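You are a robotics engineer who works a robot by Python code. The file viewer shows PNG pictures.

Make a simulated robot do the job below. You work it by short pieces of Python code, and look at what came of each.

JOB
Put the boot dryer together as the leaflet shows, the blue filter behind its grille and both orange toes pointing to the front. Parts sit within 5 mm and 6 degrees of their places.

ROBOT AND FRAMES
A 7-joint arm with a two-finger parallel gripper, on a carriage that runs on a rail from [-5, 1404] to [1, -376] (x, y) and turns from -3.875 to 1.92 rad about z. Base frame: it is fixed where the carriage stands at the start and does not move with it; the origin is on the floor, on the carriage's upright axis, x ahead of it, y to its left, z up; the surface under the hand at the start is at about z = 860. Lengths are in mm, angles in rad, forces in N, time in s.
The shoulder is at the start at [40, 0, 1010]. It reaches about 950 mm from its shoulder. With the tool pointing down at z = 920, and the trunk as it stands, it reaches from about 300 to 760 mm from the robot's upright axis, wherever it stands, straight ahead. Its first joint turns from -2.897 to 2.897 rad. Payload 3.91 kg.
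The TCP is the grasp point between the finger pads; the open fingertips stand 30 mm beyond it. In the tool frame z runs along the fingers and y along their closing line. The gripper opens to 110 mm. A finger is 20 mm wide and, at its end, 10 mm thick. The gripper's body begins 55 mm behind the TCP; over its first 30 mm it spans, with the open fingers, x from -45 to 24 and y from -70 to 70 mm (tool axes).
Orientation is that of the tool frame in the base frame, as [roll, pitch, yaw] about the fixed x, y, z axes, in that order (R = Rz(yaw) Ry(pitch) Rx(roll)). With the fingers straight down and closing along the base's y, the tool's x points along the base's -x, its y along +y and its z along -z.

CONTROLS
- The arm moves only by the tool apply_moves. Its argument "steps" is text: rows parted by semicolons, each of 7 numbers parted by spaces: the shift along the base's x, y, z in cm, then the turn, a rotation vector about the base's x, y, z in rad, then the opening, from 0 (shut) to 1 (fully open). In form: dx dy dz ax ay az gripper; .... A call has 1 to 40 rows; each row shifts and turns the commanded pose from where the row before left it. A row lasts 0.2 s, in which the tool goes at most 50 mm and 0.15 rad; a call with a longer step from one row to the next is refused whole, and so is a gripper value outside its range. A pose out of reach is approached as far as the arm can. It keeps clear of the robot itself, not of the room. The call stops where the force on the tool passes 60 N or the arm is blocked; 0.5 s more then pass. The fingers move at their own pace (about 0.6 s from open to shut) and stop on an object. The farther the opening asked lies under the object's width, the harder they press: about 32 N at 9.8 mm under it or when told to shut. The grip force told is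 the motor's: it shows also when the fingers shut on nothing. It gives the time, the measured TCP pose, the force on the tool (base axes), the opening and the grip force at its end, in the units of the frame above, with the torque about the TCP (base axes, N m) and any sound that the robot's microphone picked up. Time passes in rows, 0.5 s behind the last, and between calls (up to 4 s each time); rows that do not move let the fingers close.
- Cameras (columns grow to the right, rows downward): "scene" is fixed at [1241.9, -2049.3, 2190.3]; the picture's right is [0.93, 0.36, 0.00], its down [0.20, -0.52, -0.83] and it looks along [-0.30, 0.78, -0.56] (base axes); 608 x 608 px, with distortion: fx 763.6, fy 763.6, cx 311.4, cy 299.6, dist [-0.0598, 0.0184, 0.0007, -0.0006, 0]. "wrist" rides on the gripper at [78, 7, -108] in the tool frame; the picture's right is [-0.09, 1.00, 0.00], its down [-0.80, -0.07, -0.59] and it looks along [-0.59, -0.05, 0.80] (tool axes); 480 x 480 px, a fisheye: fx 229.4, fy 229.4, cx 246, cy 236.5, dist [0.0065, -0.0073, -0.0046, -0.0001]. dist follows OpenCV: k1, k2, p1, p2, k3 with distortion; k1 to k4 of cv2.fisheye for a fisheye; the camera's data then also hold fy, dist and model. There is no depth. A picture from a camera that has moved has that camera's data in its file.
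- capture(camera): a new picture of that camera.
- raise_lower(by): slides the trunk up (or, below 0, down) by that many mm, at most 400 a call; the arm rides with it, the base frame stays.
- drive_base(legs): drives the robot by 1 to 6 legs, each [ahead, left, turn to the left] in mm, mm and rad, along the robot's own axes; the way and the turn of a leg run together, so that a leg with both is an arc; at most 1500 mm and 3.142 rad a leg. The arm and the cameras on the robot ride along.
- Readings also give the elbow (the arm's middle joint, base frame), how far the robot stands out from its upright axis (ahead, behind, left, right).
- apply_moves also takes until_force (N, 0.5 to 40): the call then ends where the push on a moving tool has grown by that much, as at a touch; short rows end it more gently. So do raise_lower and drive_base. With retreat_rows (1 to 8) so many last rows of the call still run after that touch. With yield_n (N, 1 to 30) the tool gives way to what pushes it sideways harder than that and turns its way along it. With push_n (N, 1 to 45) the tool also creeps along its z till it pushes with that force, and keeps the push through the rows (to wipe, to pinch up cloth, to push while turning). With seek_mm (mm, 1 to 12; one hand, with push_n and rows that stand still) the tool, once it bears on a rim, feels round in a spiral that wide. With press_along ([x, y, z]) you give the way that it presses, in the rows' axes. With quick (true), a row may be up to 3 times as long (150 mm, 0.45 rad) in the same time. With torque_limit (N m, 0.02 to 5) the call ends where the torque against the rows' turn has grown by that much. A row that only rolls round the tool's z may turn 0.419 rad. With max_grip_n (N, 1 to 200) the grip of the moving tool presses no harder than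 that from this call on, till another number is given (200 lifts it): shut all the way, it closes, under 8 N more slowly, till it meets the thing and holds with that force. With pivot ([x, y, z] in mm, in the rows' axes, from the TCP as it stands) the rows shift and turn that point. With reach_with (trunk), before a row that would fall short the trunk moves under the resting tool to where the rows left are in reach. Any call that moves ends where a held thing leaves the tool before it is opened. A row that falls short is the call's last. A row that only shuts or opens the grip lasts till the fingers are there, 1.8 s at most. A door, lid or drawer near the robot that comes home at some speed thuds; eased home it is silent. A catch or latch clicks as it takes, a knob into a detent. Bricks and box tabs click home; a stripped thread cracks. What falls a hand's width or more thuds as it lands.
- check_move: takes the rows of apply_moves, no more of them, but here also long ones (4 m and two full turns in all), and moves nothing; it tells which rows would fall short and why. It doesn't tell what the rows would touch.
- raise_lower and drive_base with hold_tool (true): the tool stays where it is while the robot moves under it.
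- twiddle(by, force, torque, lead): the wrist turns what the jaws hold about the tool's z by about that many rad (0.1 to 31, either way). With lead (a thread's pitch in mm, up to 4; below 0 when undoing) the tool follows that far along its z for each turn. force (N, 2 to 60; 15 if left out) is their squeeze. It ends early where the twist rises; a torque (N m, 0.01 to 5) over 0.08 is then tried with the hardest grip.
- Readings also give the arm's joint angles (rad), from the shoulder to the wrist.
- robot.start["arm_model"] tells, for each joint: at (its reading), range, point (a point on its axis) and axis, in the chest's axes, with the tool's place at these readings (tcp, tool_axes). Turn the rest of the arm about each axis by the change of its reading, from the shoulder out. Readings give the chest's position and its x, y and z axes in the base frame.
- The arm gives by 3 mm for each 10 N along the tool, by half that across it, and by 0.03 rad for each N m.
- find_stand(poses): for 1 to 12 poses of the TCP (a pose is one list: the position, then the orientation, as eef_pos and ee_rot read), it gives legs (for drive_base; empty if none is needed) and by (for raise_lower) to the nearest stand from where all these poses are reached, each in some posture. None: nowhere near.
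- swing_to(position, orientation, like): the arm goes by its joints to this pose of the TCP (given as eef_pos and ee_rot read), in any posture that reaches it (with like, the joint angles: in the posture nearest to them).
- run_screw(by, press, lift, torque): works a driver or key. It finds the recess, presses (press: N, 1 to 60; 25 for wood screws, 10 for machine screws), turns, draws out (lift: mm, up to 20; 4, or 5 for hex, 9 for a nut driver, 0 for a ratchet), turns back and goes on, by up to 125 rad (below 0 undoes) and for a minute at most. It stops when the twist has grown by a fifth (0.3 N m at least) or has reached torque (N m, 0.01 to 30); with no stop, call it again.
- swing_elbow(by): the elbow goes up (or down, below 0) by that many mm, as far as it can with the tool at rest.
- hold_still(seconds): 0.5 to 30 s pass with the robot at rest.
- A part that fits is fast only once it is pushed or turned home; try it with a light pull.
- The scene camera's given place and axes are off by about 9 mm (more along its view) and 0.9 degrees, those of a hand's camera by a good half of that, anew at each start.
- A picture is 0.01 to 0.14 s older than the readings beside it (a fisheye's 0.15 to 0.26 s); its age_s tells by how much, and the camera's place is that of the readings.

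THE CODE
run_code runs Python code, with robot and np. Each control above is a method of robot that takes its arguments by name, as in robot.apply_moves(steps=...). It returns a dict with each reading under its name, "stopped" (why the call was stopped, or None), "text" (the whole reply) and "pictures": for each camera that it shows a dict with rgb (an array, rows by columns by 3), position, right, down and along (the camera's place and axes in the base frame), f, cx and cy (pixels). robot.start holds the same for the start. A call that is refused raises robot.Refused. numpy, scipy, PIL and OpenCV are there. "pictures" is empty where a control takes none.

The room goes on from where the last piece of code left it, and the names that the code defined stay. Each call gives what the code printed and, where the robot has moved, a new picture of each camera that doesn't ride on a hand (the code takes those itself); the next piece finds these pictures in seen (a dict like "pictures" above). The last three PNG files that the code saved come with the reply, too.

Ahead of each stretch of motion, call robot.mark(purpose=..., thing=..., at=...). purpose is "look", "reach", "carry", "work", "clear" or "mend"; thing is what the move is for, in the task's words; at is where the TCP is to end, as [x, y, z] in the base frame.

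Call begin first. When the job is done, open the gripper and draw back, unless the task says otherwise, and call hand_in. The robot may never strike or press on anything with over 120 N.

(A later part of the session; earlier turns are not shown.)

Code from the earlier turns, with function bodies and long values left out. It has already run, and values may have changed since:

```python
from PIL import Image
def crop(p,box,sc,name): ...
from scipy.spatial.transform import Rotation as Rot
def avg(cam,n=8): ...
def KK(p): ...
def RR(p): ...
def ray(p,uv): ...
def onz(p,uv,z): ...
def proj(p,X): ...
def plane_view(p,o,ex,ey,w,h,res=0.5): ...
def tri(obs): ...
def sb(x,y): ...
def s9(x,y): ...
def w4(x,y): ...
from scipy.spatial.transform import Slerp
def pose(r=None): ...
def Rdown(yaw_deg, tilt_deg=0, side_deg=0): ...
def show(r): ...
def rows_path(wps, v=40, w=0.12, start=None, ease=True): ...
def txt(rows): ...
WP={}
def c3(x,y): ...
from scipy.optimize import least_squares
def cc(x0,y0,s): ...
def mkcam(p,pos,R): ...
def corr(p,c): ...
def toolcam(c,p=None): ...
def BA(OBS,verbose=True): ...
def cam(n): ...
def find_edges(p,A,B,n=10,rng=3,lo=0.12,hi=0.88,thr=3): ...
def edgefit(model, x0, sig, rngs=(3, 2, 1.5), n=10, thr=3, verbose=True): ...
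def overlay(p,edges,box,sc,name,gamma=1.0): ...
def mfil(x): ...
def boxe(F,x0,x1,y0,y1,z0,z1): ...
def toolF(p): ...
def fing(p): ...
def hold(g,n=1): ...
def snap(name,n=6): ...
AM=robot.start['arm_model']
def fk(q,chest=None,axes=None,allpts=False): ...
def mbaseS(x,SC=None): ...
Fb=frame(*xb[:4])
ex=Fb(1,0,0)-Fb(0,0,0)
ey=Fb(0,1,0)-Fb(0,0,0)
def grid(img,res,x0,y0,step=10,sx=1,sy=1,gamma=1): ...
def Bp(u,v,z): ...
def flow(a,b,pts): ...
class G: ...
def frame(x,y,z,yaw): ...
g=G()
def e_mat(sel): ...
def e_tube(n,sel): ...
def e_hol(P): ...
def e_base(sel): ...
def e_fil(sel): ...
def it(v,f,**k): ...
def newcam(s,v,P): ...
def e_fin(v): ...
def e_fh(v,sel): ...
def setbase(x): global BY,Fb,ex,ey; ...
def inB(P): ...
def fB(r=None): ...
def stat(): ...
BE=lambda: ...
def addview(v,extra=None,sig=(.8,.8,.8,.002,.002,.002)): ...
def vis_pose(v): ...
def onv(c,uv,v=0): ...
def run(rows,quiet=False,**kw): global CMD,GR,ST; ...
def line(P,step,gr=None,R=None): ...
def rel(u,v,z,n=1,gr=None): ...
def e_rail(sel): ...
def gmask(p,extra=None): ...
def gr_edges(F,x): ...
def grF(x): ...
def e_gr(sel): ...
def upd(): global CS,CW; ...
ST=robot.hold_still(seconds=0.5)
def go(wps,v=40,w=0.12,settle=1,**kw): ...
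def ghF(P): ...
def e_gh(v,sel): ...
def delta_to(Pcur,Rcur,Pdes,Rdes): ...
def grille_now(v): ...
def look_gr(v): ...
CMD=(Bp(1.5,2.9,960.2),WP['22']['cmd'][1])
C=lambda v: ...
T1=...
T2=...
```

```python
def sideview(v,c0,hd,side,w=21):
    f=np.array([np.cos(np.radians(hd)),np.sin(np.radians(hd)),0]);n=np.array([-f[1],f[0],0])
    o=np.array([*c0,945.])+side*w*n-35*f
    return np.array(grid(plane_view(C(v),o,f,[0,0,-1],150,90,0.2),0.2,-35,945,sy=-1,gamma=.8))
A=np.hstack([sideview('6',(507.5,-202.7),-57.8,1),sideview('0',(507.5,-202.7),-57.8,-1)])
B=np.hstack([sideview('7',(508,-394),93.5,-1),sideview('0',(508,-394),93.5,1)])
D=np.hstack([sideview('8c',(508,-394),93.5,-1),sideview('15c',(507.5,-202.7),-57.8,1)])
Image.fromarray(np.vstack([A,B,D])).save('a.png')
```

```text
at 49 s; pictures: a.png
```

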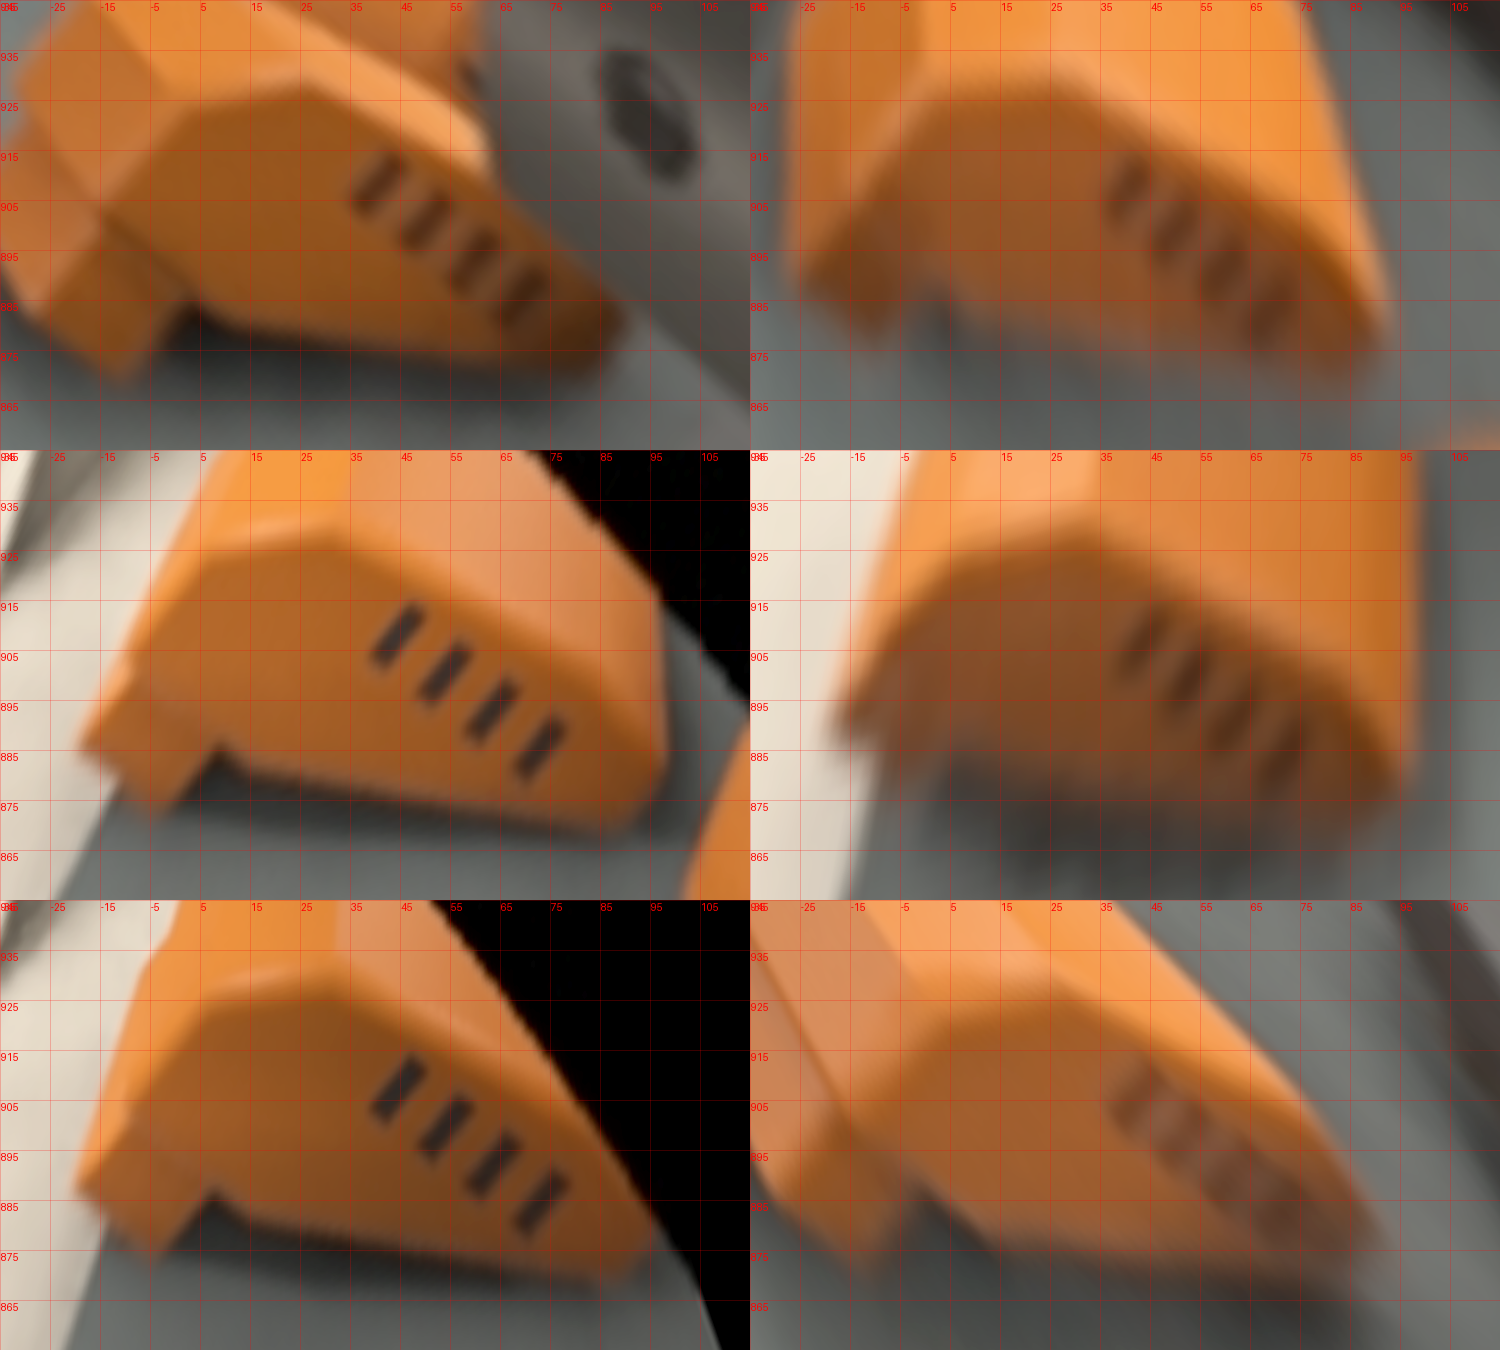

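```python
print('rests',tri([(C('14'),c3(1066,132)),(C('15'),c3(418,520))]),tri([(C('14'),c3(718,420)),(C('9'),c3(983,122))]))
print('spigot',tri([(C('9'),c3(1066,451)),(C('8c'),c3(645,435)),(C('7'),c3(441,500))]),tri([(C('9'),c3(915,345)),(C('8c'),c3(516,382)),(C('7'),c3(348,467))]))
RNG=np.array(AM['range'])
def ik(P,R,q0,chest,axes=None,w=0.02):
    def res(q):
        p,r=fk(q,chest,axes);return np.r_[p-P,200*(r*R.inv()).as_rotvec(),w*(q-q0),0.5*q[2]]
    s=least_squares(res,np.clip(q0,RNG[:,0]+1e-3,RNG[:,1]-1e-3),bounds=(RNG[:,0],RNG[:,1]));return s.x,np.linalg.norm(s.fun[:6])
def tube_pick(n,a=50,d=180,z=897):
    t=g.par[n];P=frame(*t)(0,d,0);P[2]=z;return P,Rdown(t[3]+270,a)
def tube_place(s,a=50,d=180,dz=0): return Bp(85*s,-60+7,933+d+dz),Rdown(BY+90,-(90-a))
for cy in (-361,-290):
  for cz in (1010,1140):
    print('stand',cy,cz)
    for nm,(P,R),q7 in [('pick1',tube_pick('t1'),-1.7),('pick2',tube_pick('t2'),-1.7),('placeL',tube_place(-1,dz=35),1),('placeR',tube_place(1,dz=35),1),
        ('toeL',(Bp(-85,-42,1220),Rdown(BY+90,-15)),1),('toeR',(Bp(85,-42,1220),Rdown(BY+90,-15)),1),('toeRb',(Bp(85,-42,1220),Rdown(BY+270,15)),-2)]:
        q,e=ik(P,R,np.array([0,.7,0,1.1,0,1.2,q7]),[1,cy,cz]);print(nm,q.round(2),round(e,1))
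```

```text
rests (array([ 601.229, -177.454,  870.334]), [0.2, 0.2]) (array([ 592.914, -339.655,  867.608]), [0.1, 0.1])
spigot (array([ 628.274, -394.629,  900.181]), [0.6, 0.3, 0.9]) (array([ 593.383, -392.596,  901.841]), [0.7, 0.3, 0.5])
stand -361 1010
pick1 [-0.52  1.03 -0.    1.06 -0.7   1.61 -0.82] 0.0
pick2 [-0.47  1.37 -0.    0.36 -0.77  1.84 -1.11] 0.0
placeL [ 0.27  0.26 -0.    1.59 -0.64  0.86  1.09] 0.0
placeR [ 0.07  0.65 -0.    0.99 -0.62  1.15  1.13] 0.0
toeL [ 0.36  0.41 -0.    1.06 -0.17  1.47  0.69] 0.0
toeR [ 0.14  0.91 -0.1   0.2  -0.12  1.77  0.8 ] 23.7
toeRb [ 0.15  0.91 -0.04  0.2  -0.17  1.77 -2.33] 23.7
stand -361 1140
pick1 [-0.52  1.25 -0.    1.01 -0.7   1.48 -0.72] 0.0
pick2 [-0.48  1.62 -0.06  0.2  -0.69  1.75 -1.05] 4.1
placeL [ 0.27  0.37 -0.    1.81 -0.89  0.62  1.43] 0.0
placeR [ 0.07  0.7  -0.    1.26 -0.75  0.89  1.37] 0.0
toeL [ 0.36  0.4  -0.    1.44 -0.18  1.11  0.75] 0.0
toeR [ 0.16  0.81 -0.    0.74 -0.2   1.42  0.9 ] 0.0
toeRb [ 0.16  0.81 -0.    0.74 -0.2   1.42 -2.24] 0.0
stand -290 1010
pick1 [-0.43  0.94 -0.    1.25 -0.75  1.48 -0.82] 0.0
pick2 [-0.38  1.17 -0.    0.78 -0.78  1.62 -1.02] 0.0
placeL [ 0.4   0.32 -0.    1.5  -0.56  0.81  0.93] 0.0
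placeR [ 0.19  0.69 -0.    0.92 -0.57  1.11  1.01] 0.0
toeL [ 0.47  0.52 -0.    0.89 -0.14  1.51  0.56] 0.0
toeR [ 0.25  0.92 -0.1   0.2  -0.1   1.71  0.71] 33.2
toeRb [ 0.26  0.92 -0.03  0.2  -0.17  1.71 -2.42] 33.2
stand -290 1140
pick1 [-0.43  1.16 -0.    1.2  -0.77  1.36 -0.7 ] 0.0
pick2 [-0.38  1.39 -0.    0.69 -0.78  1.52 -0.93] 0.0
placeL [ 0.4   0.43 -0.    1.72 -0.82  0.55  1.26] 0.0
placeR [ 0.19  0.73 -0.    1.21 -0.71  0.84  1.25] 0.0
toeL [ 0.47  0.48 -0.    1.31 -0.15  1.14  0.62] 0.0
toeR [ 0.26  0.91 -0.    0.57 -0.18  1.48  0.78] 0.0
toeRb [ 0.26  0.91 -0.    0.57 -0.18  1.48 -2.36] 0.0
at 49 s; pictures: none, as the robot has not moved
```

```python
def boxpts(x0,x1,y0,y1,z0,z1,st=8):
    ax=[np.linspace(a,b,max(2,int((b-a)/st)+1)) for a,b in ((x0,x1),(y0,y1),(z0,z1))]
    return np.stack(np.meshgrid(*ax),-1).reshape(-1,3)
def handpts(gw):
    h=gw/2
    return {'fing':np.vstack([boxpts(-10,10,h,h+12,0,30),boxpts(-10,10,-h-12,-h,0,30),boxpts(-12,12,h,h+17,-55,0),boxpts(-12,12,-h-17,-h,-55,0)]),
      'body':np.vstack([boxpts(-24,24,-72,72,-85,-55),boxpts(-45,-20,-20,20,-95,-55),boxpts(-32,32,-65,65,-120,-80),boxpts(-45,45,-45,45,-250,-120,15)]),'cam':boxpts(50,100,-20,32,-140,-88)}
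def obox(c,yaw,half,pitch=0): return (np.array(c,float),Rot.from_euler('yz',np.radians([pitch,yaw])),np.array(half,float))
def tubebox(n): t=g.par[n];return obox(frame(*t)(0,99,-16),t[3],[22,121,16])
OB={'table':obox([545,-450,835],0,[300,500,30]),'base':obox(Fb(0,-55,-36),BY,[130,65,36]),'knob':obox(Fb(0,2.5,9),BY,[15,6,10]),'t1':tubebox('t1'),'t2':tubebox('t2'),
 'toe1':obox([505.7,-356,897],93.5,[59,21,34]),'toe2':obox([524,-229,897],-57.8,[59,21,34]),'hol':obox([479,-71.5,878],-2.8,[66,20,14]),'ghol':obox([603,-47.6,875],-2.8,[10,30,11]),
 'leaf':obox([411,-685,993],0,[3,215,152],pitch=-28)}
def clear(rows,held=None,skip=(),start=None):
    p,R=start or CMD;best={}
    for i,q in enumerate(rows):
        p=p+np.array(q[:3])*10;R=Rot.from_rotvec(q[3:6])*R;H=handpts(q[6]*110 if q[6]>0 else 44)
        if held is not None: H['held']=held
        for k,pts in H.items():
            X=p+R.apply(pts)
            for n,(c,Ro,hf) in OB.items():
                if n in skip: continue
                d=np.abs(Ro.inv().apply(X-c))-hf;d=(np.linalg.norm(np.maximum(d,0),axis=1)+np.minimum(d.max(1),0)).min()
                if d<best.get((k,n),(1e9,))[0]: best[(k,n)]=(round(float(d),1),i)
    print(len(rows),'rows',sorted([(v,k) for k,v in best.items() if v[0]<45]))
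def chk(rows): print(robot.check_move(steps=txt(rows))['text'])
P1,R1=tube_pick('t1')
pre=P1+np.array([0,18,58])
w=[(CMD[0]+[0,0,6],CMD[1],0.40),(CMD[0]+[0,0,45],CMD[1],0.45),([612,-380,1020],Slerp([0,1],Rot.concatenate([CMD[1],R1]))(0.45),0.55),(pre+[0,0,25],Slerp([0,1],Rot.concatenate([CMD[1],R1]))(0.93),0.58),(pre,R1,0.58)]
GR=0.4;rows=rows_path(w[1:],40,0.13,start=w[0][:2]);GR=0
clear(rows);chk(rows)
clear(rows_path([(P1,R1,0.53)],15,start=(pre,R1))*[1,1,1,1,1,1,0]+[0,0,0,0,0,0,.53],start=(pre,R1))
```

```text
24 rows [((6.2, 0), ('fing', 'knob')), ((13.4, 0), ('fing', 'base')), ((18.2, 23), ('fing', 't1')), ((20.1, 23), ('fing', 't2')), ((40.4, 23), ('fing', 'toe2'))]
every row is in reach
7 rows [((5.1, 6), ('fing', 'table')), ((6.5, 2), ('fing', 't1')), ((8.8, 6), ('fing', 't2')), ((18.1, 6), ('body', 't2')), ((18.5, 6), ('body', 't1')), ((32.5, 6), ('fing', 'toe2')), ((32.9, 6), ('body', 'table')), ((35.0, 6), ('body', 'ghol')), ((38.3, 6), ('body', 'hol')), ((44.6, 6), ('body', 'toe2'))]
at 49 s; pictures: scene
```

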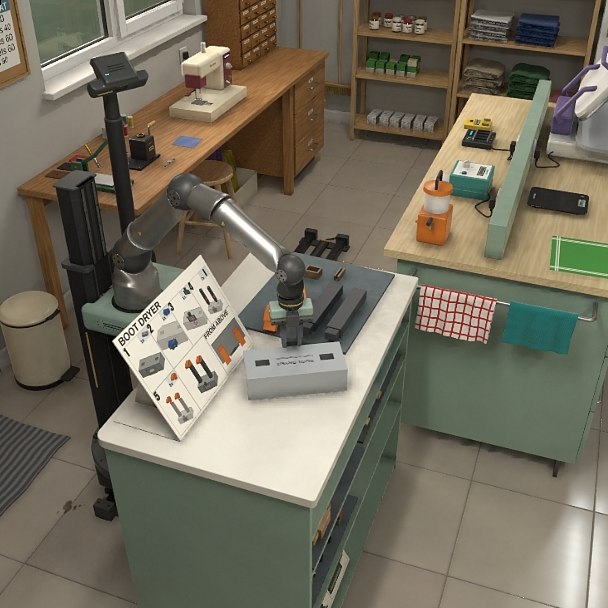

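```python
robot.mark(purpose='clear',thing='grille',at=Bp(0,3,1008).tolist())
r=run(rel(0,0.3,5,1),quiet=True);stat()
r=run(hold(0.42,1),quiet=True);stat()
```

```text
meas-cmd [-1.  -0.7  2.4] [-0.05  0.28 -0.36]
inB [  0.3   3.1 967.6] cmd [  1.5   3.2 965.2] F (array([0.7, 2.5, 7.9]), array([ 0.11,  0.08, -0.03])) rpy [179.79   0.92 119.23]
meas-cmd [-1.2 -0.8  2.7] [-0.12  0.17 -0.42]
inB [  0.1   3.1 967.9] cmd [  1.5   3.2 965.2] F (array([-0.4,  1.1, -0.2]), array([0.01, 0.03, 0.02])) rpy [179.74   1.03 119.18]
at 50 s; pictures: scene
```

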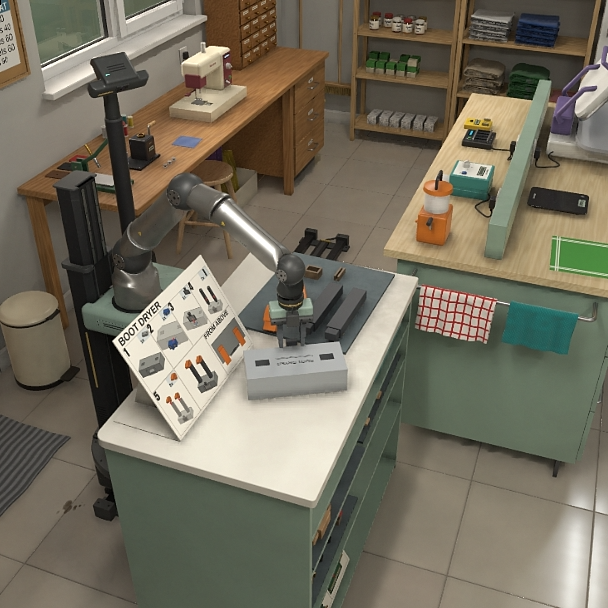

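```python
robot.mark(purpose='reach',thing='first tube',at=P1.tolist())
def mix(Ra,Rb,t): return Slerp([0,1],Rot.concatenate([Ra,Rb]))(t)
r=go([(CMD[0]+[0,0,40],CMD[1],0.45),([612,-380,1020],mix(CMD[1],R1,0.45),0.55),(pre+[0,0,25],mix(CMD[1],R1,0.93),0.56),(pre,R1,0.56)],v=40,w=0.13)
p=snap('24');S24=avg('scene',6)
addview('24',sig=(1.5,1.5,1.5,.003,.003,.003))
it('24',e_tube('t1',[0,1,2,3]),thr=1.5);it('24',e_tube('t2',[0,1,2,3]),thr=1.5);it('24',e_mat([0,1,3]));it('24',e_base([2,6,7]))
g.draw('24',(0,0,480,320),3,'a.png',.7)
```

```text
{'stopped': None, 'time_s': 55.2, 'eef_pos': [621.1, -174.3, 953.6], 'ee_rot': [-3.126, -0.875, -1.637], 'ft_force': [0.8, -0.3, -0.4], 'ft_torque': [-0.01, 0.01, 0.01], 'gripper_width': 60.2, 'finger_force': 0.1, 'joint angles': [-0.417, 0.988, 0.274, 1.002, -0.892, 1.785, -0.798], 'elbow': [348.2, -221.2, 1187.1]}
["joints allow a turn about the tool's z of: [4.538, -2.269]", 'trunk travel left (down, up): [-454.0, 136.0]', 'robot x, y, heading: [1.1, -360.0, -0.016]', 'chest position: [0.8, -360.9, 1008.5]']
meas-cmd [-1.6 -2.  -1.4] [-0.17 -0.56  0.2 ]
at 55 s; pictures: scene, a.png
```

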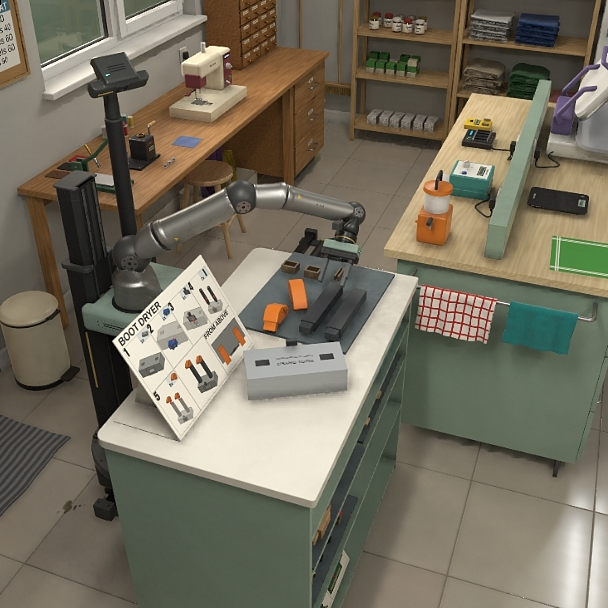

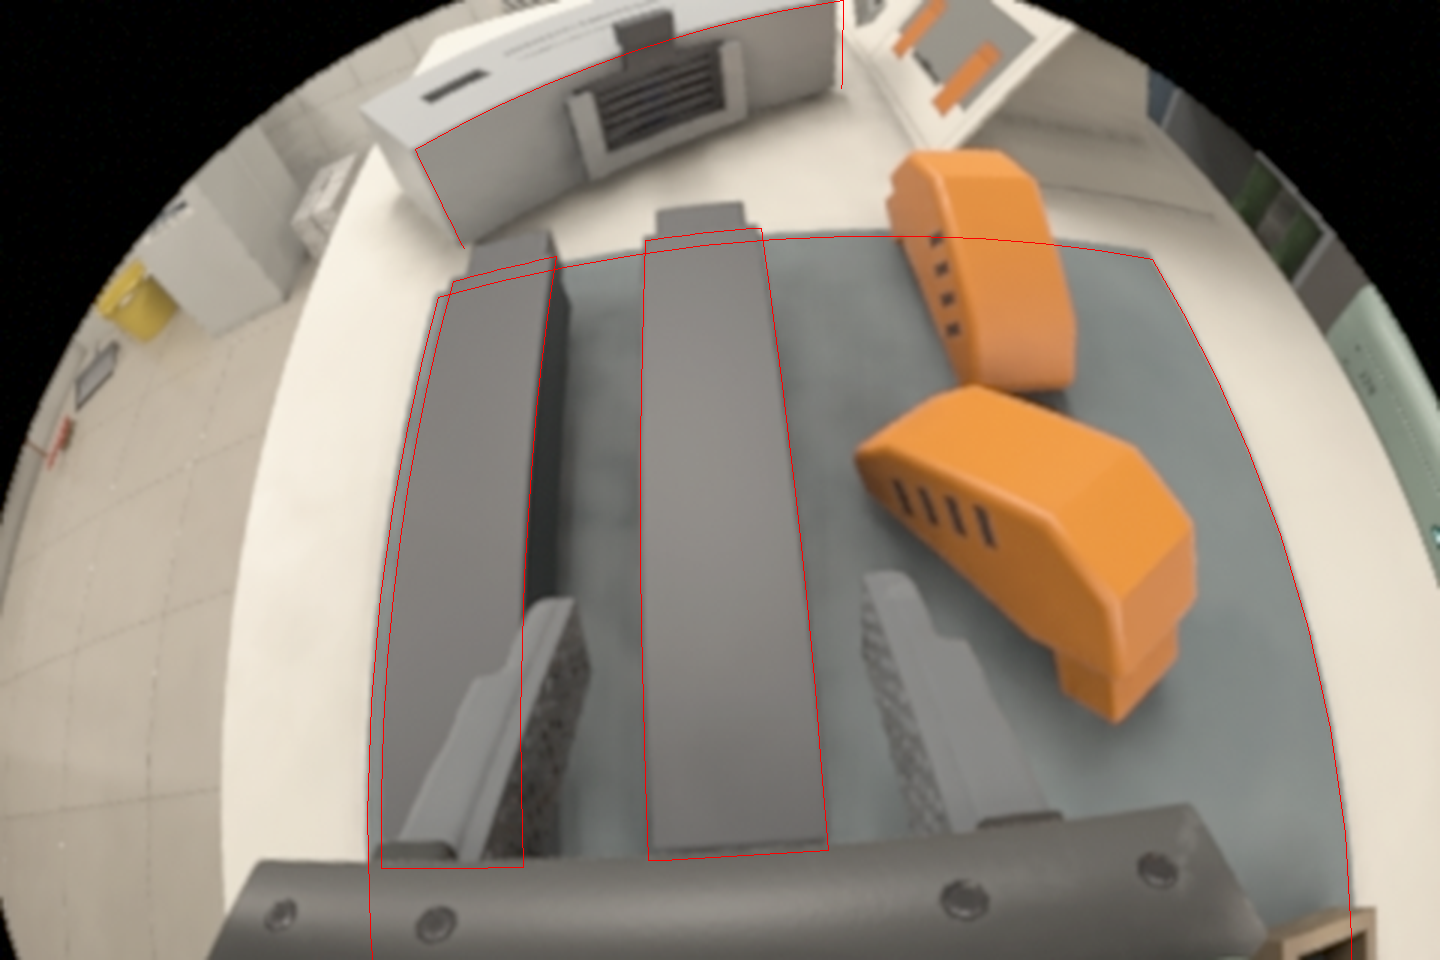

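```python
def fitview(v,rngs=(4,2.5,1.5),free=()):
    its=[i for i in g.items if i['v']==v]
    for rng in rngs: g.extract(rng,only=[v]);c=g.solve(['v'+v]+list(free),its)
    P,R=vis_pose(v);print(v,'cost',c,'vis',P.round(1),'vis-meas',(P-WP[v]['tcp']).round(1),np.degrees((R*WP[v]['R'].inv()).as_rotvec()).round(2));return P,R
fitview('24');print(g.solve());g.rep(['cw','lens','v24','t1','t2','tdim','base']);upd()
P,R=vis_pose('24');print(P,np.degrees((R*R1.inv()).as_rotvec()))
P1,R1=tube_pick('t1',z=897.5)
a=delta_to(P,R,P1,R1);print(a[0]-P1)
r=go([(a[0]+[0,5,22],a[1],0.55),(*a,0.53)],v=16)
p=snap('25');addview('25',sig=(1.5,1.5,1.5,.003,.003,.003))
it('25',e_tube('t1',[0,1,3]),thr=1.5);it('25',e_tube('t2',[0,1,3]),thr=1.5);it('25',e_mat([0,3]))
P,R=fitview('25');print(P-P1,np.degrees((R*R1.inv()).as_rotvec()))
g.draw('25',(0,0,480,320),3,'a.png',.7)
```

```text
24 cost (np.float64(48.6763486252747), 129) vis [ 621.7 -172.2  953.2] vis-meas [ 0.6  2.1 -0.4] [-0.04 -0.28 -0.49]
(np.float64(458.5959150585192), 3515)
cw [ 2.949 -1.94  10.305 -0.007  0.009  0.004] +- [0.134 0.307 0.502 0.002 0.002 0.001]
lens [-0.003 -0.244  0.343] +- [0.001 0.365 0.323]
v24 [ 0.414  2.696 -0.015 -0.001 -0.001  0.009] +- [0.473 0.558 0.357 0.001 0.002 0.001]
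t1 [ 612.349 -369.865  906.033   -3.304] +- [0.262 0.326 0.602 0.072]
t2 [ 691.048 -373.532  906.065   -2.798] +- [0.285 0.337 0.611 0.084]
tdim [ 43.773 220.307] +- [0.088 0.326]
base [ 623.409 -526.329  933.237   29.231  259.796  119.425   70.5     85.102  -59.621   36.299   24.176] +- [0.253 0.306 0.579 0.06  0.277 0.231 4.992 0.118 0.101 0.145 0.116]
[ 621.799 -172.591  953.248] [-0.118 -0.751 -0.264]
[0.893 0.302 1.741]
{'stopped': None, 'time_s': 56.6, 'eef_pos': [622.6, -191.0, 895.9], 'ee_rot': [3.138, -0.871, -1.625], 'ft_force': [-1.0, -0.7, -0.8], 'ft_torque': [0.02, -0.01, -0.02], 'gripper_width': 60.2, 'finger_force': 0.1, 'joint angles': [-0.393, 1.035, 0.262, 1.073, -0.888, 1.688, -0.742], 'elbow': [357.2, -224.8, 1171.0]}
["joints allow a turn about the tool's z of: [4.538, -2.269]", 'trunk travel left (down, up): [-454.0, 136.0]', 'robot x, y, heading: [1.1, -360.0, -0.016]', 'chest position: [0.9, -360.9, 1008.4]']
meas-cmd [-1.  -1.1 -3.3] [-0.02 -0.62 -0.22]
25 cost (np.float64(27.90307058284956), 86) vis [ 621.8 -188.6  900.2] vis-meas [-0.8  2.4  4.3] [ 0.17 -0.31  0.17]
[-0.919  1.532  2.748] [ 0.276 -0.181  0.215]
at 57 s; pictures: scene, a.png
```

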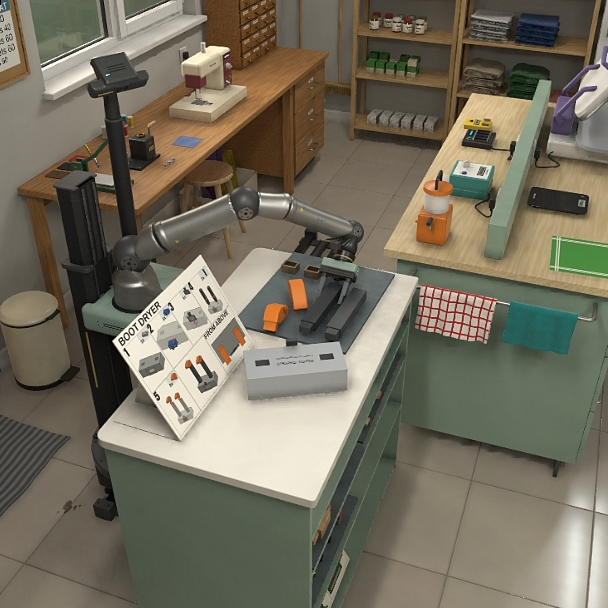

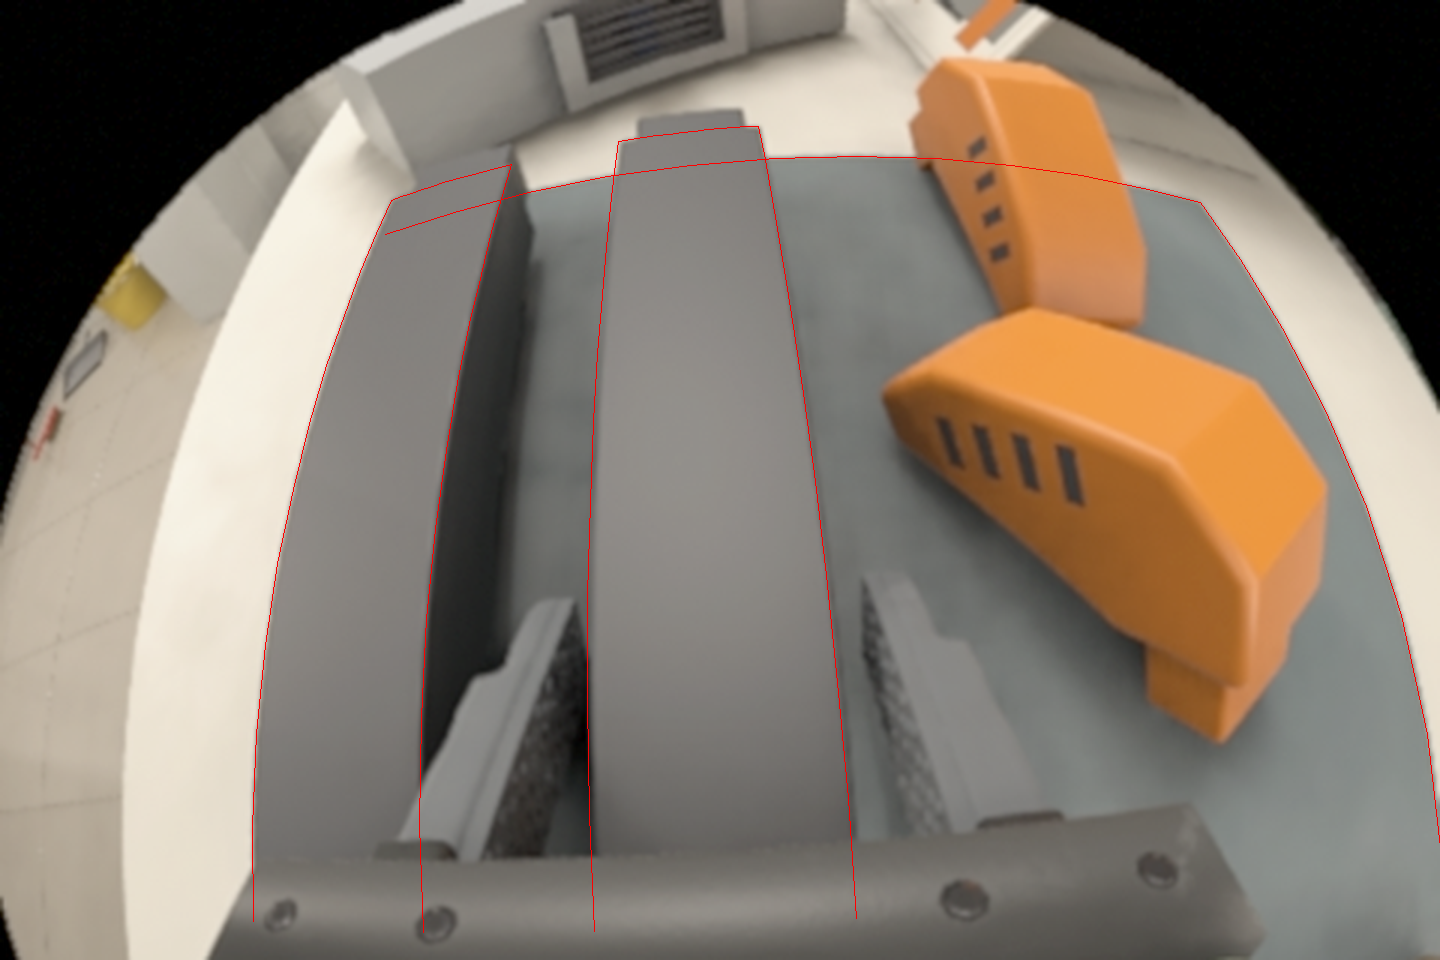

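```python
r=run([[0.06,0,-0.1,0,0,0,0.47]]+hold(0,2))
p=snap('26');addview('26',sig=(1.5,1.5,1.5,.003,.003,.003))
it('26',e_tube('t2',[0,1,3]),thr=1.5);it('26',e_mat([0,3]));it('26',e_base([6,7]));it('26',e_rail([0,1,3,4]))
P,R=fitview('26')
# tube in hand: frame at the middle of the shoulder, axes as the tube lay (x across, y toward its top, z the face toward the camera)
def tube_edges(F):
    w=g.par['tdim'][0]/2
    return [(F(-w,0,16),F(-w,170,16)),(F(w,0,16),F(w,170,16)),(F(-w,0,16),F(w,0,16)),(F(-17.5,-24,11.5),F(17.5,-24,11.5)),(F(-17.5,-24,11.5),F(-17.5,-6,11.5)),(F(17.5,-24,11.5),F(17.5,-6,11.5))]
def inhand(v,Pt,Rt,edges,sig=(.5,1.5,1,.3,.3,.3),box=(130,0,350,290)):
    T=g.cam('T'+v,g.par)
    def pr(x): return Pt+Rt.apply(x[:3]),Rt*Rot.from_rotvec(np.radians(x[3:]))
    def m(x):
        a,b=pr(x);return [(T,)+e for e in edges(lambda *q:a+b.apply(q))]
    x=edgefit(m,np.zeros(6),sig,thr=1.5);overlay(T,m(x),box,4.5,'a.png',.7);return pr(x)
t=g.par['t1'];Pt=R.inv().apply(frame(*t)(0,0,-16)-P);Rt=R.inv()*Rot.from_euler('z',np.radians(t[3]))
print(Pt,np.degrees(Rt.as_euler('xyz')))
TH=inhand('26',Pt,Rt,tube_edges,sig=(2,1.5,1,.3,.3,.5));print(TH[0],np.degrees(TH[1].as_euler('xyz')))
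```

```text
{'stopped': None, 'time_s': 57.5, 'eef_pos': [622.7, -191.0, 895.9], 'ee_rot': [3.129, -0.875, -1.62], 'ft_force': [1.1, 0.1, 0.8], 'ft_torque': [0.04, -0.05, 0.0], 'gripper_width': 43.6, 'finger_force': 31.5, 'joint angles': [-0.393, 1.038, 0.26, 1.066, -0.888, 1.695, -0.749], 'elbow': [358.7, -226.3, 1171.0]}
['mean force: [0.19, -0.37, 0.61]', "joints allow a turn about the tool's z of: [4.538, -2.269]", 'trunk travel left (down, up): [-454.0, 136.0]', 'robot x, y, heading: [1.1, -360.0, -0.016]', 'chest position: [0.8, -360.9, 1008.4]']
meas-cmd [-1.5 -1.1 -2.3] [-0.23 -0.28 -0.33]
26 cost (np.float64(9.209745123964439), 73) vis [ 623.2 -189.8  895.8] vis-meas [ 0.5  1.2 -0.1] [ 0.14 -0.24  0.03]
[111.599   0.285 141.885] [-130.022    0.178  -89.841]
x [-0.71 -0.08 -0.3  -1.45 -0.1  -0.54]
sd [0.1  0.78 0.36 0.24 0.29 0.05]
res [(10, -0.11), (10, 0.27), (8, -0.12), (10, 0.13), (10, 0.2), (10, -0.32)]
[111.424   0.992 142.142] [-131.473   -0.164  -89.415]
at 58 s; pictures: scene, a.png
```

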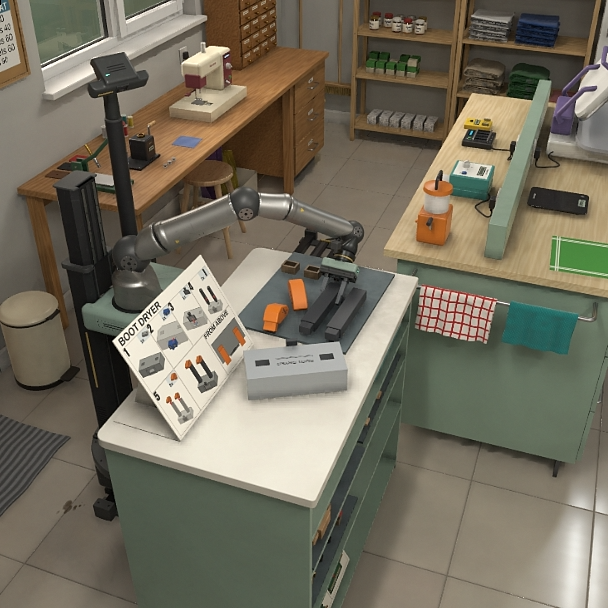

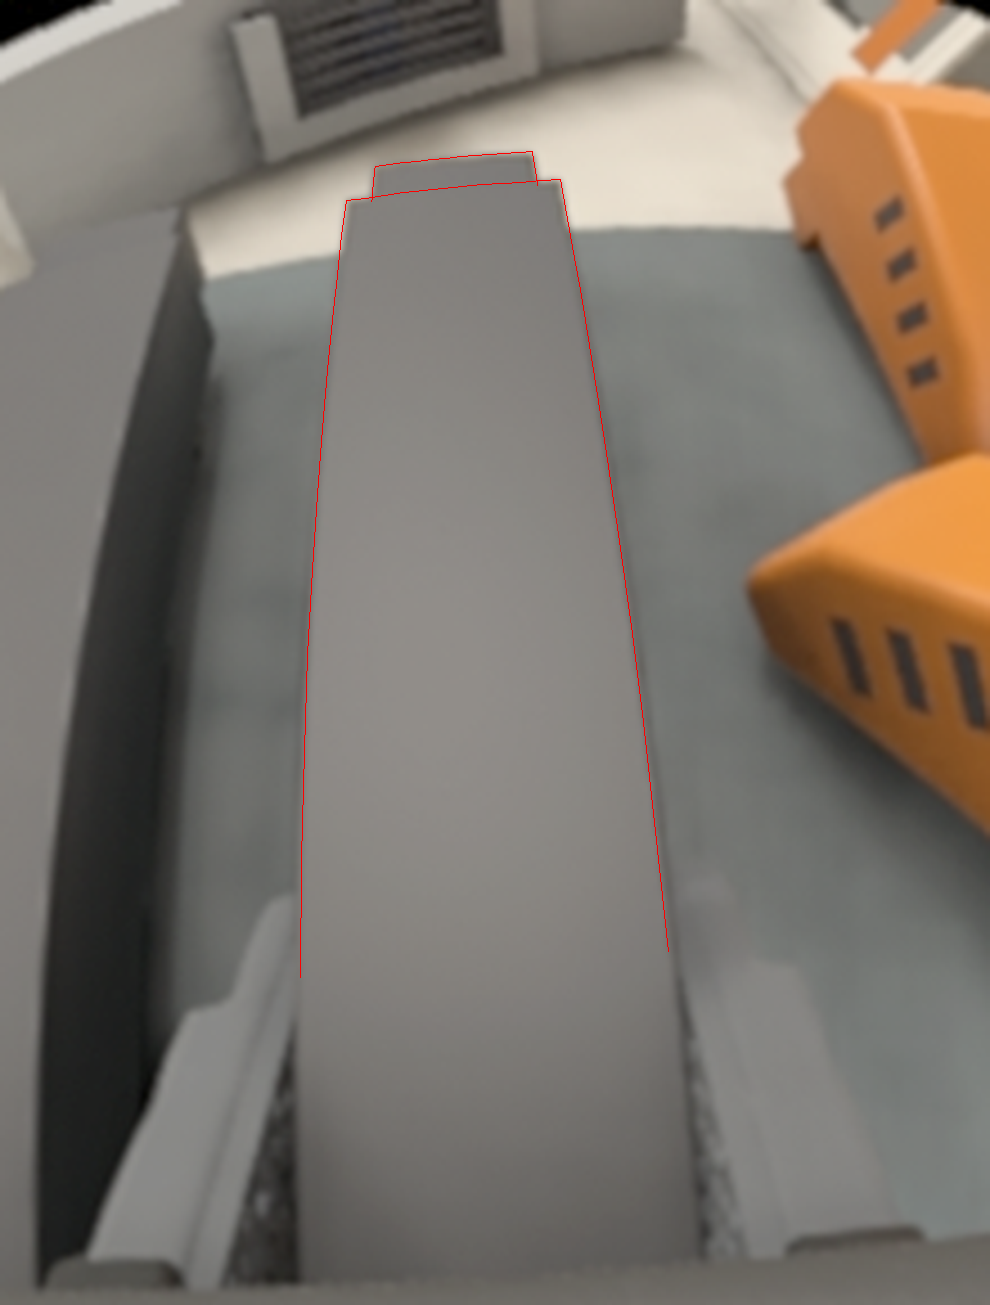

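```python
TH=inhand('26',Pt,Rt,tube_edges,sig=(2,1.5,.3,.03,.3,.5));TH0=TH
def Rup(): return Rot.from_matrix(np.c_[-ex,[0,0,1],ey])
def tool_for(Pobj,Robj,H): R=Robj*H[1].inv();return np.array(Pobj)-R.apply(H[0]),R
def held_tube(H): return H[0]+H[1].apply(boxpts(-22,22,-24,220,-16,16))
def sock(s,dz=0): b=g.par['base'];return Fb(s*b[7],b[8],dz)
Ph,Rh=tool_for(sock(-1,24+14),Rup(),TH)
p0,R0=CMD
print(np.degrees((Rh*R0.inv()).as_rotvec()))
wps=[(p0+[0,0,35],R0,0),(p0+[3,-15,130],mix(R0,Rh,0.15),0),(np.array([622,-330,1135]),mix(R0,Rh,0.58),0),(Ph+25*ey+[0,0,22],mix(R0,Rh,0.98),0),(Ph,Rh,0)]
rows=rows_path(wps,38,0.12,start=CMD);clear(rows,held_tube(TH),skip=('t1',));clear(rows[5:],held_tube(TH),skip=('t1',),start=(p0+rows[:5,:3].sum(0)*10,Rot.from_rotvec(rows[:5,3:6].sum(0))*R0));chk(rows)
```

```text
x [-0.71 -0.9  -0.54 -0.03 -0.03 -0.38]
sd [0.1  0.7  0.34 0.04 0.28 0.09]
res [(10, -0.6), (10, 0.52), (8, 0.21), (10, -0.09), (10, 0.29), (10, -0.42)]
[  24.912 -110.722 -109.106]
27 rows [((14.1, 26), ('held', 'base')), ((14.8, 0), ('fing', 't2')), ((19.3, 0), ('fing', 'table')), ((22.9, 2), ('held', 'toe2')), ((24.0, 0), ('held', 'table')), ((27.9, 0), ('body', 't2')), ((31.3, 0), ('held', 't2')), ((36.3, 16), ('held', 'toe1')), ((39.8, 0), ('fing', 'toe2'))]
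22 rows [((14.1, 21), ('held', 'base')), ((36.3, 11), ('held', 'toe1'))]
every row is in reach
at 58 s; pictures: scene, a.png
```

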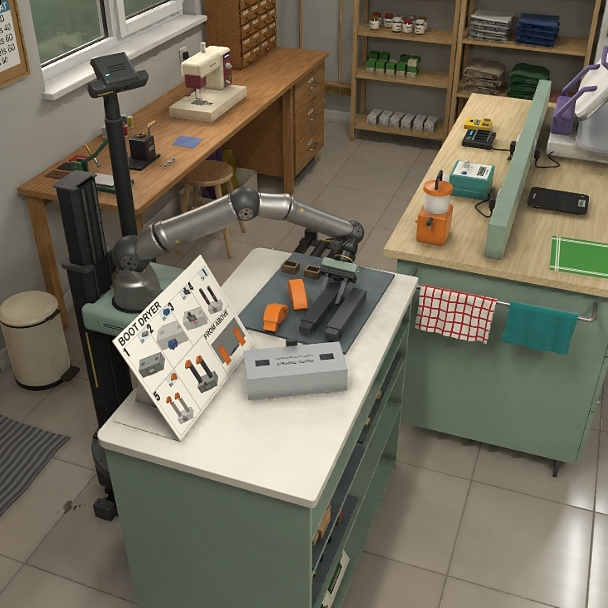

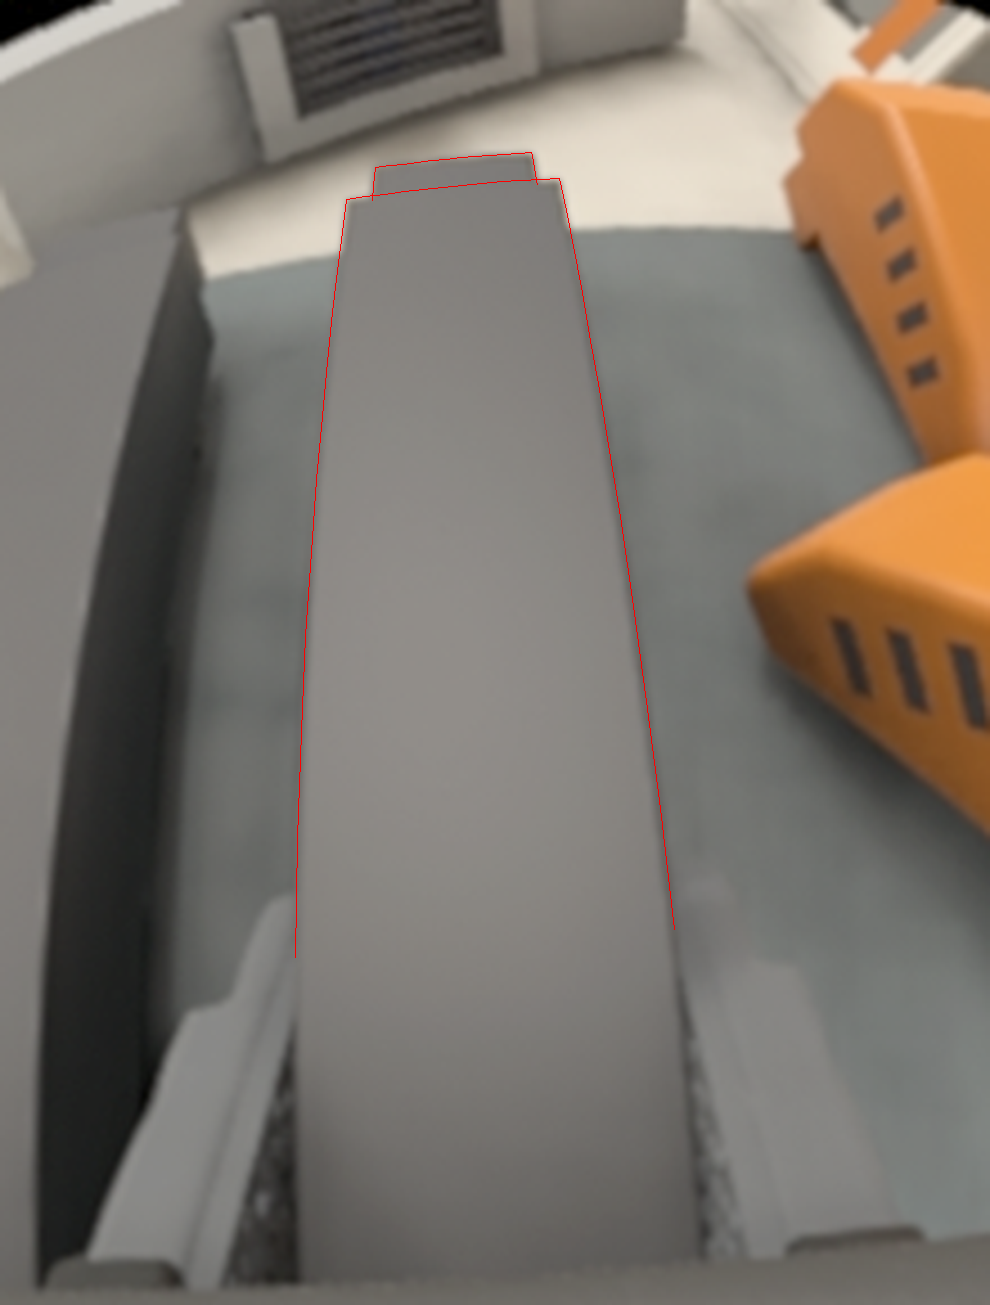

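```python
robot.mark(purpose='carry',thing='first tube',at=tool_for(sock(-1),Rup(),TH)[0].tolist())
r=go([(p0+[0,0,50],R0,0)],v=22,settle=0)
p=snap('27',4);TH=inhand('27',*TH0,tube_edges,sig=(2,1.5,3,1,.3,.5));print(TH[0]-TH0[0])
if np.linalg.norm(TH[0]-TH0[0])<5 and ST['gripper_width']>40:
    wps=[(p0+[3,-15,140],mix(R0,Rh,0.15),0),(np.array([622,-330,1140]),mix(R0,Rh,0.58),0),(Ph+25*ey+[0,0,22],mix(R0,Rh,0.98),0),(Ph,Rh,0)]
    print('ok')
```

```text
{'stopped': None, 'time_s': 58.9, 'eef_pos': [622.7, -192.5, 947.1], 'ee_rot': [3.129, -0.873, -1.62], 'ft_force': [-0.2, 0.0, -0.8], 'ft_torque': [0.11, -0.02, -0.03], 'gripper_width': 43.6, 'finger_force': 32.2, 'joint angles': [-0.394, 0.976, 0.258, 1.044, -0.88, 1.752, -0.81], 'elbow': [349.0, -230.7, 1193.2]}
["joints allow a turn about the tool's z of: [4.712, -2.269]", 'trunk travel left (down, up): [-454.0, 136.0]', 'robot x, y, heading: [1.1, -360.0, -0.016]', 'chest position: [0.8, -360.9, 1008.4]']
meas-cmd [-1.5 -2.6 -1.1] [-0.11 -0.29 -0.33]
x [ 0.63 -1.43 -0.35 -0.07 -0.11  0.44]
sd [0.11 0.95 0.42 0.26 0.3  0.06]
res [(10, 0.23), (10, 0.06), (5, 0.59), (10, -0.26), (10, -0.39), (10, 0.11)]
[ 0.651 -0.624  1.32 ]
ok
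at 59 s; pictures: scene, a.png
```

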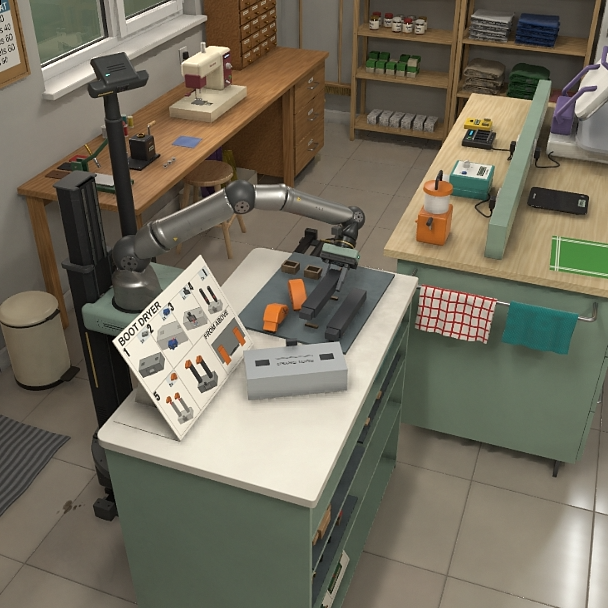

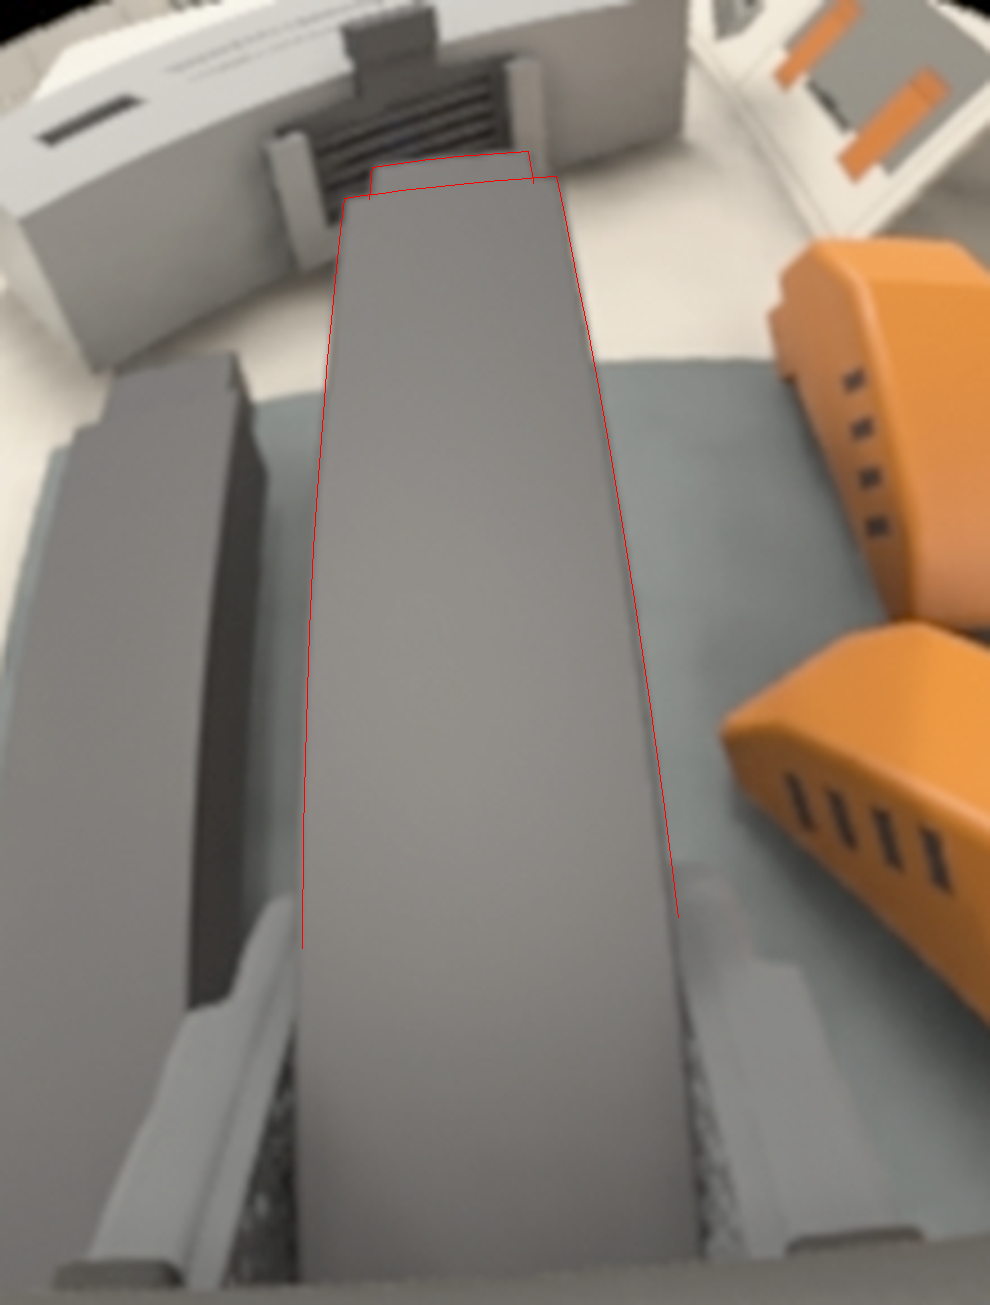

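```python
r=go(wps,v=38,w=0.12,settle=2);stat()
p=snap('28');S28=avg('scene',8)
tbox=lambda H:H[0]+H[1].apply(boxpts(-24,24,-26,200,-16,16,100))
addview('28',tbox(TH),sig=(1.5,1.5,1.5,.003,.003,.003))
it('28',e_base([0,1,2,3]+list(range(8,16))))
P,R=fitview('28')
g.draw('28',(0,0,480,320),3,'a.png',.7);g.draw('28',(170,0,310,90),10,'b.png',.7);overlay(S28,[],(235,260,360,385),9,'c.png',.7)
```

```text
{'stopped': None, 'time_s': 64.6, 'eef_pos': [574.8, -617.2, 1150.3], 'ee_rot': [-3.135, 0.696, 2.082], 'ft_force': [-0.5, -0.1, -1.1], 'ft_torque': [-0.03, 0.02, -0.01], 'gripper_width': 43.6, 'finger_force': 31.9, 'joint angles': [0.112, 0.264, -0.204, 1.585, -0.557, 0.841, 1.03], 'elbow': [173.5, -388.1, 1365.1]}
['mean force: [-0.05, -0.2, -1.46]', "joints allow a turn about the tool's z of: [2.094, -4.189]", 'trunk travel left (down, up): [-454.0, 136.0]', 'robot x, y, heading: [1.1, -360.0, -0.016]', 'chest position: [1.4, -361.7, 1009.2]']
meas-cmd [-0.4 -2.9 -2.3] [ 0.17  0.04 -0.45]
inB [ -86.8  -55.6 1150.3] cmd [ -85.   -53.2 1152.6] F (array([-0.1, -0.2, -1.5]), array([-0.02,  0.03, -0.01])) rpy [-179.62   39.88  119.29]
28 cost (np.float64(3.3434159619744097), 62) vis [ 575.5 -617.8 1148.4] vis-meas [ 0.7 -0.6 -1.9] [-0.02  0.01  0.21]
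at 65 s; pictures: scene, a.png, b.png, c.png
```

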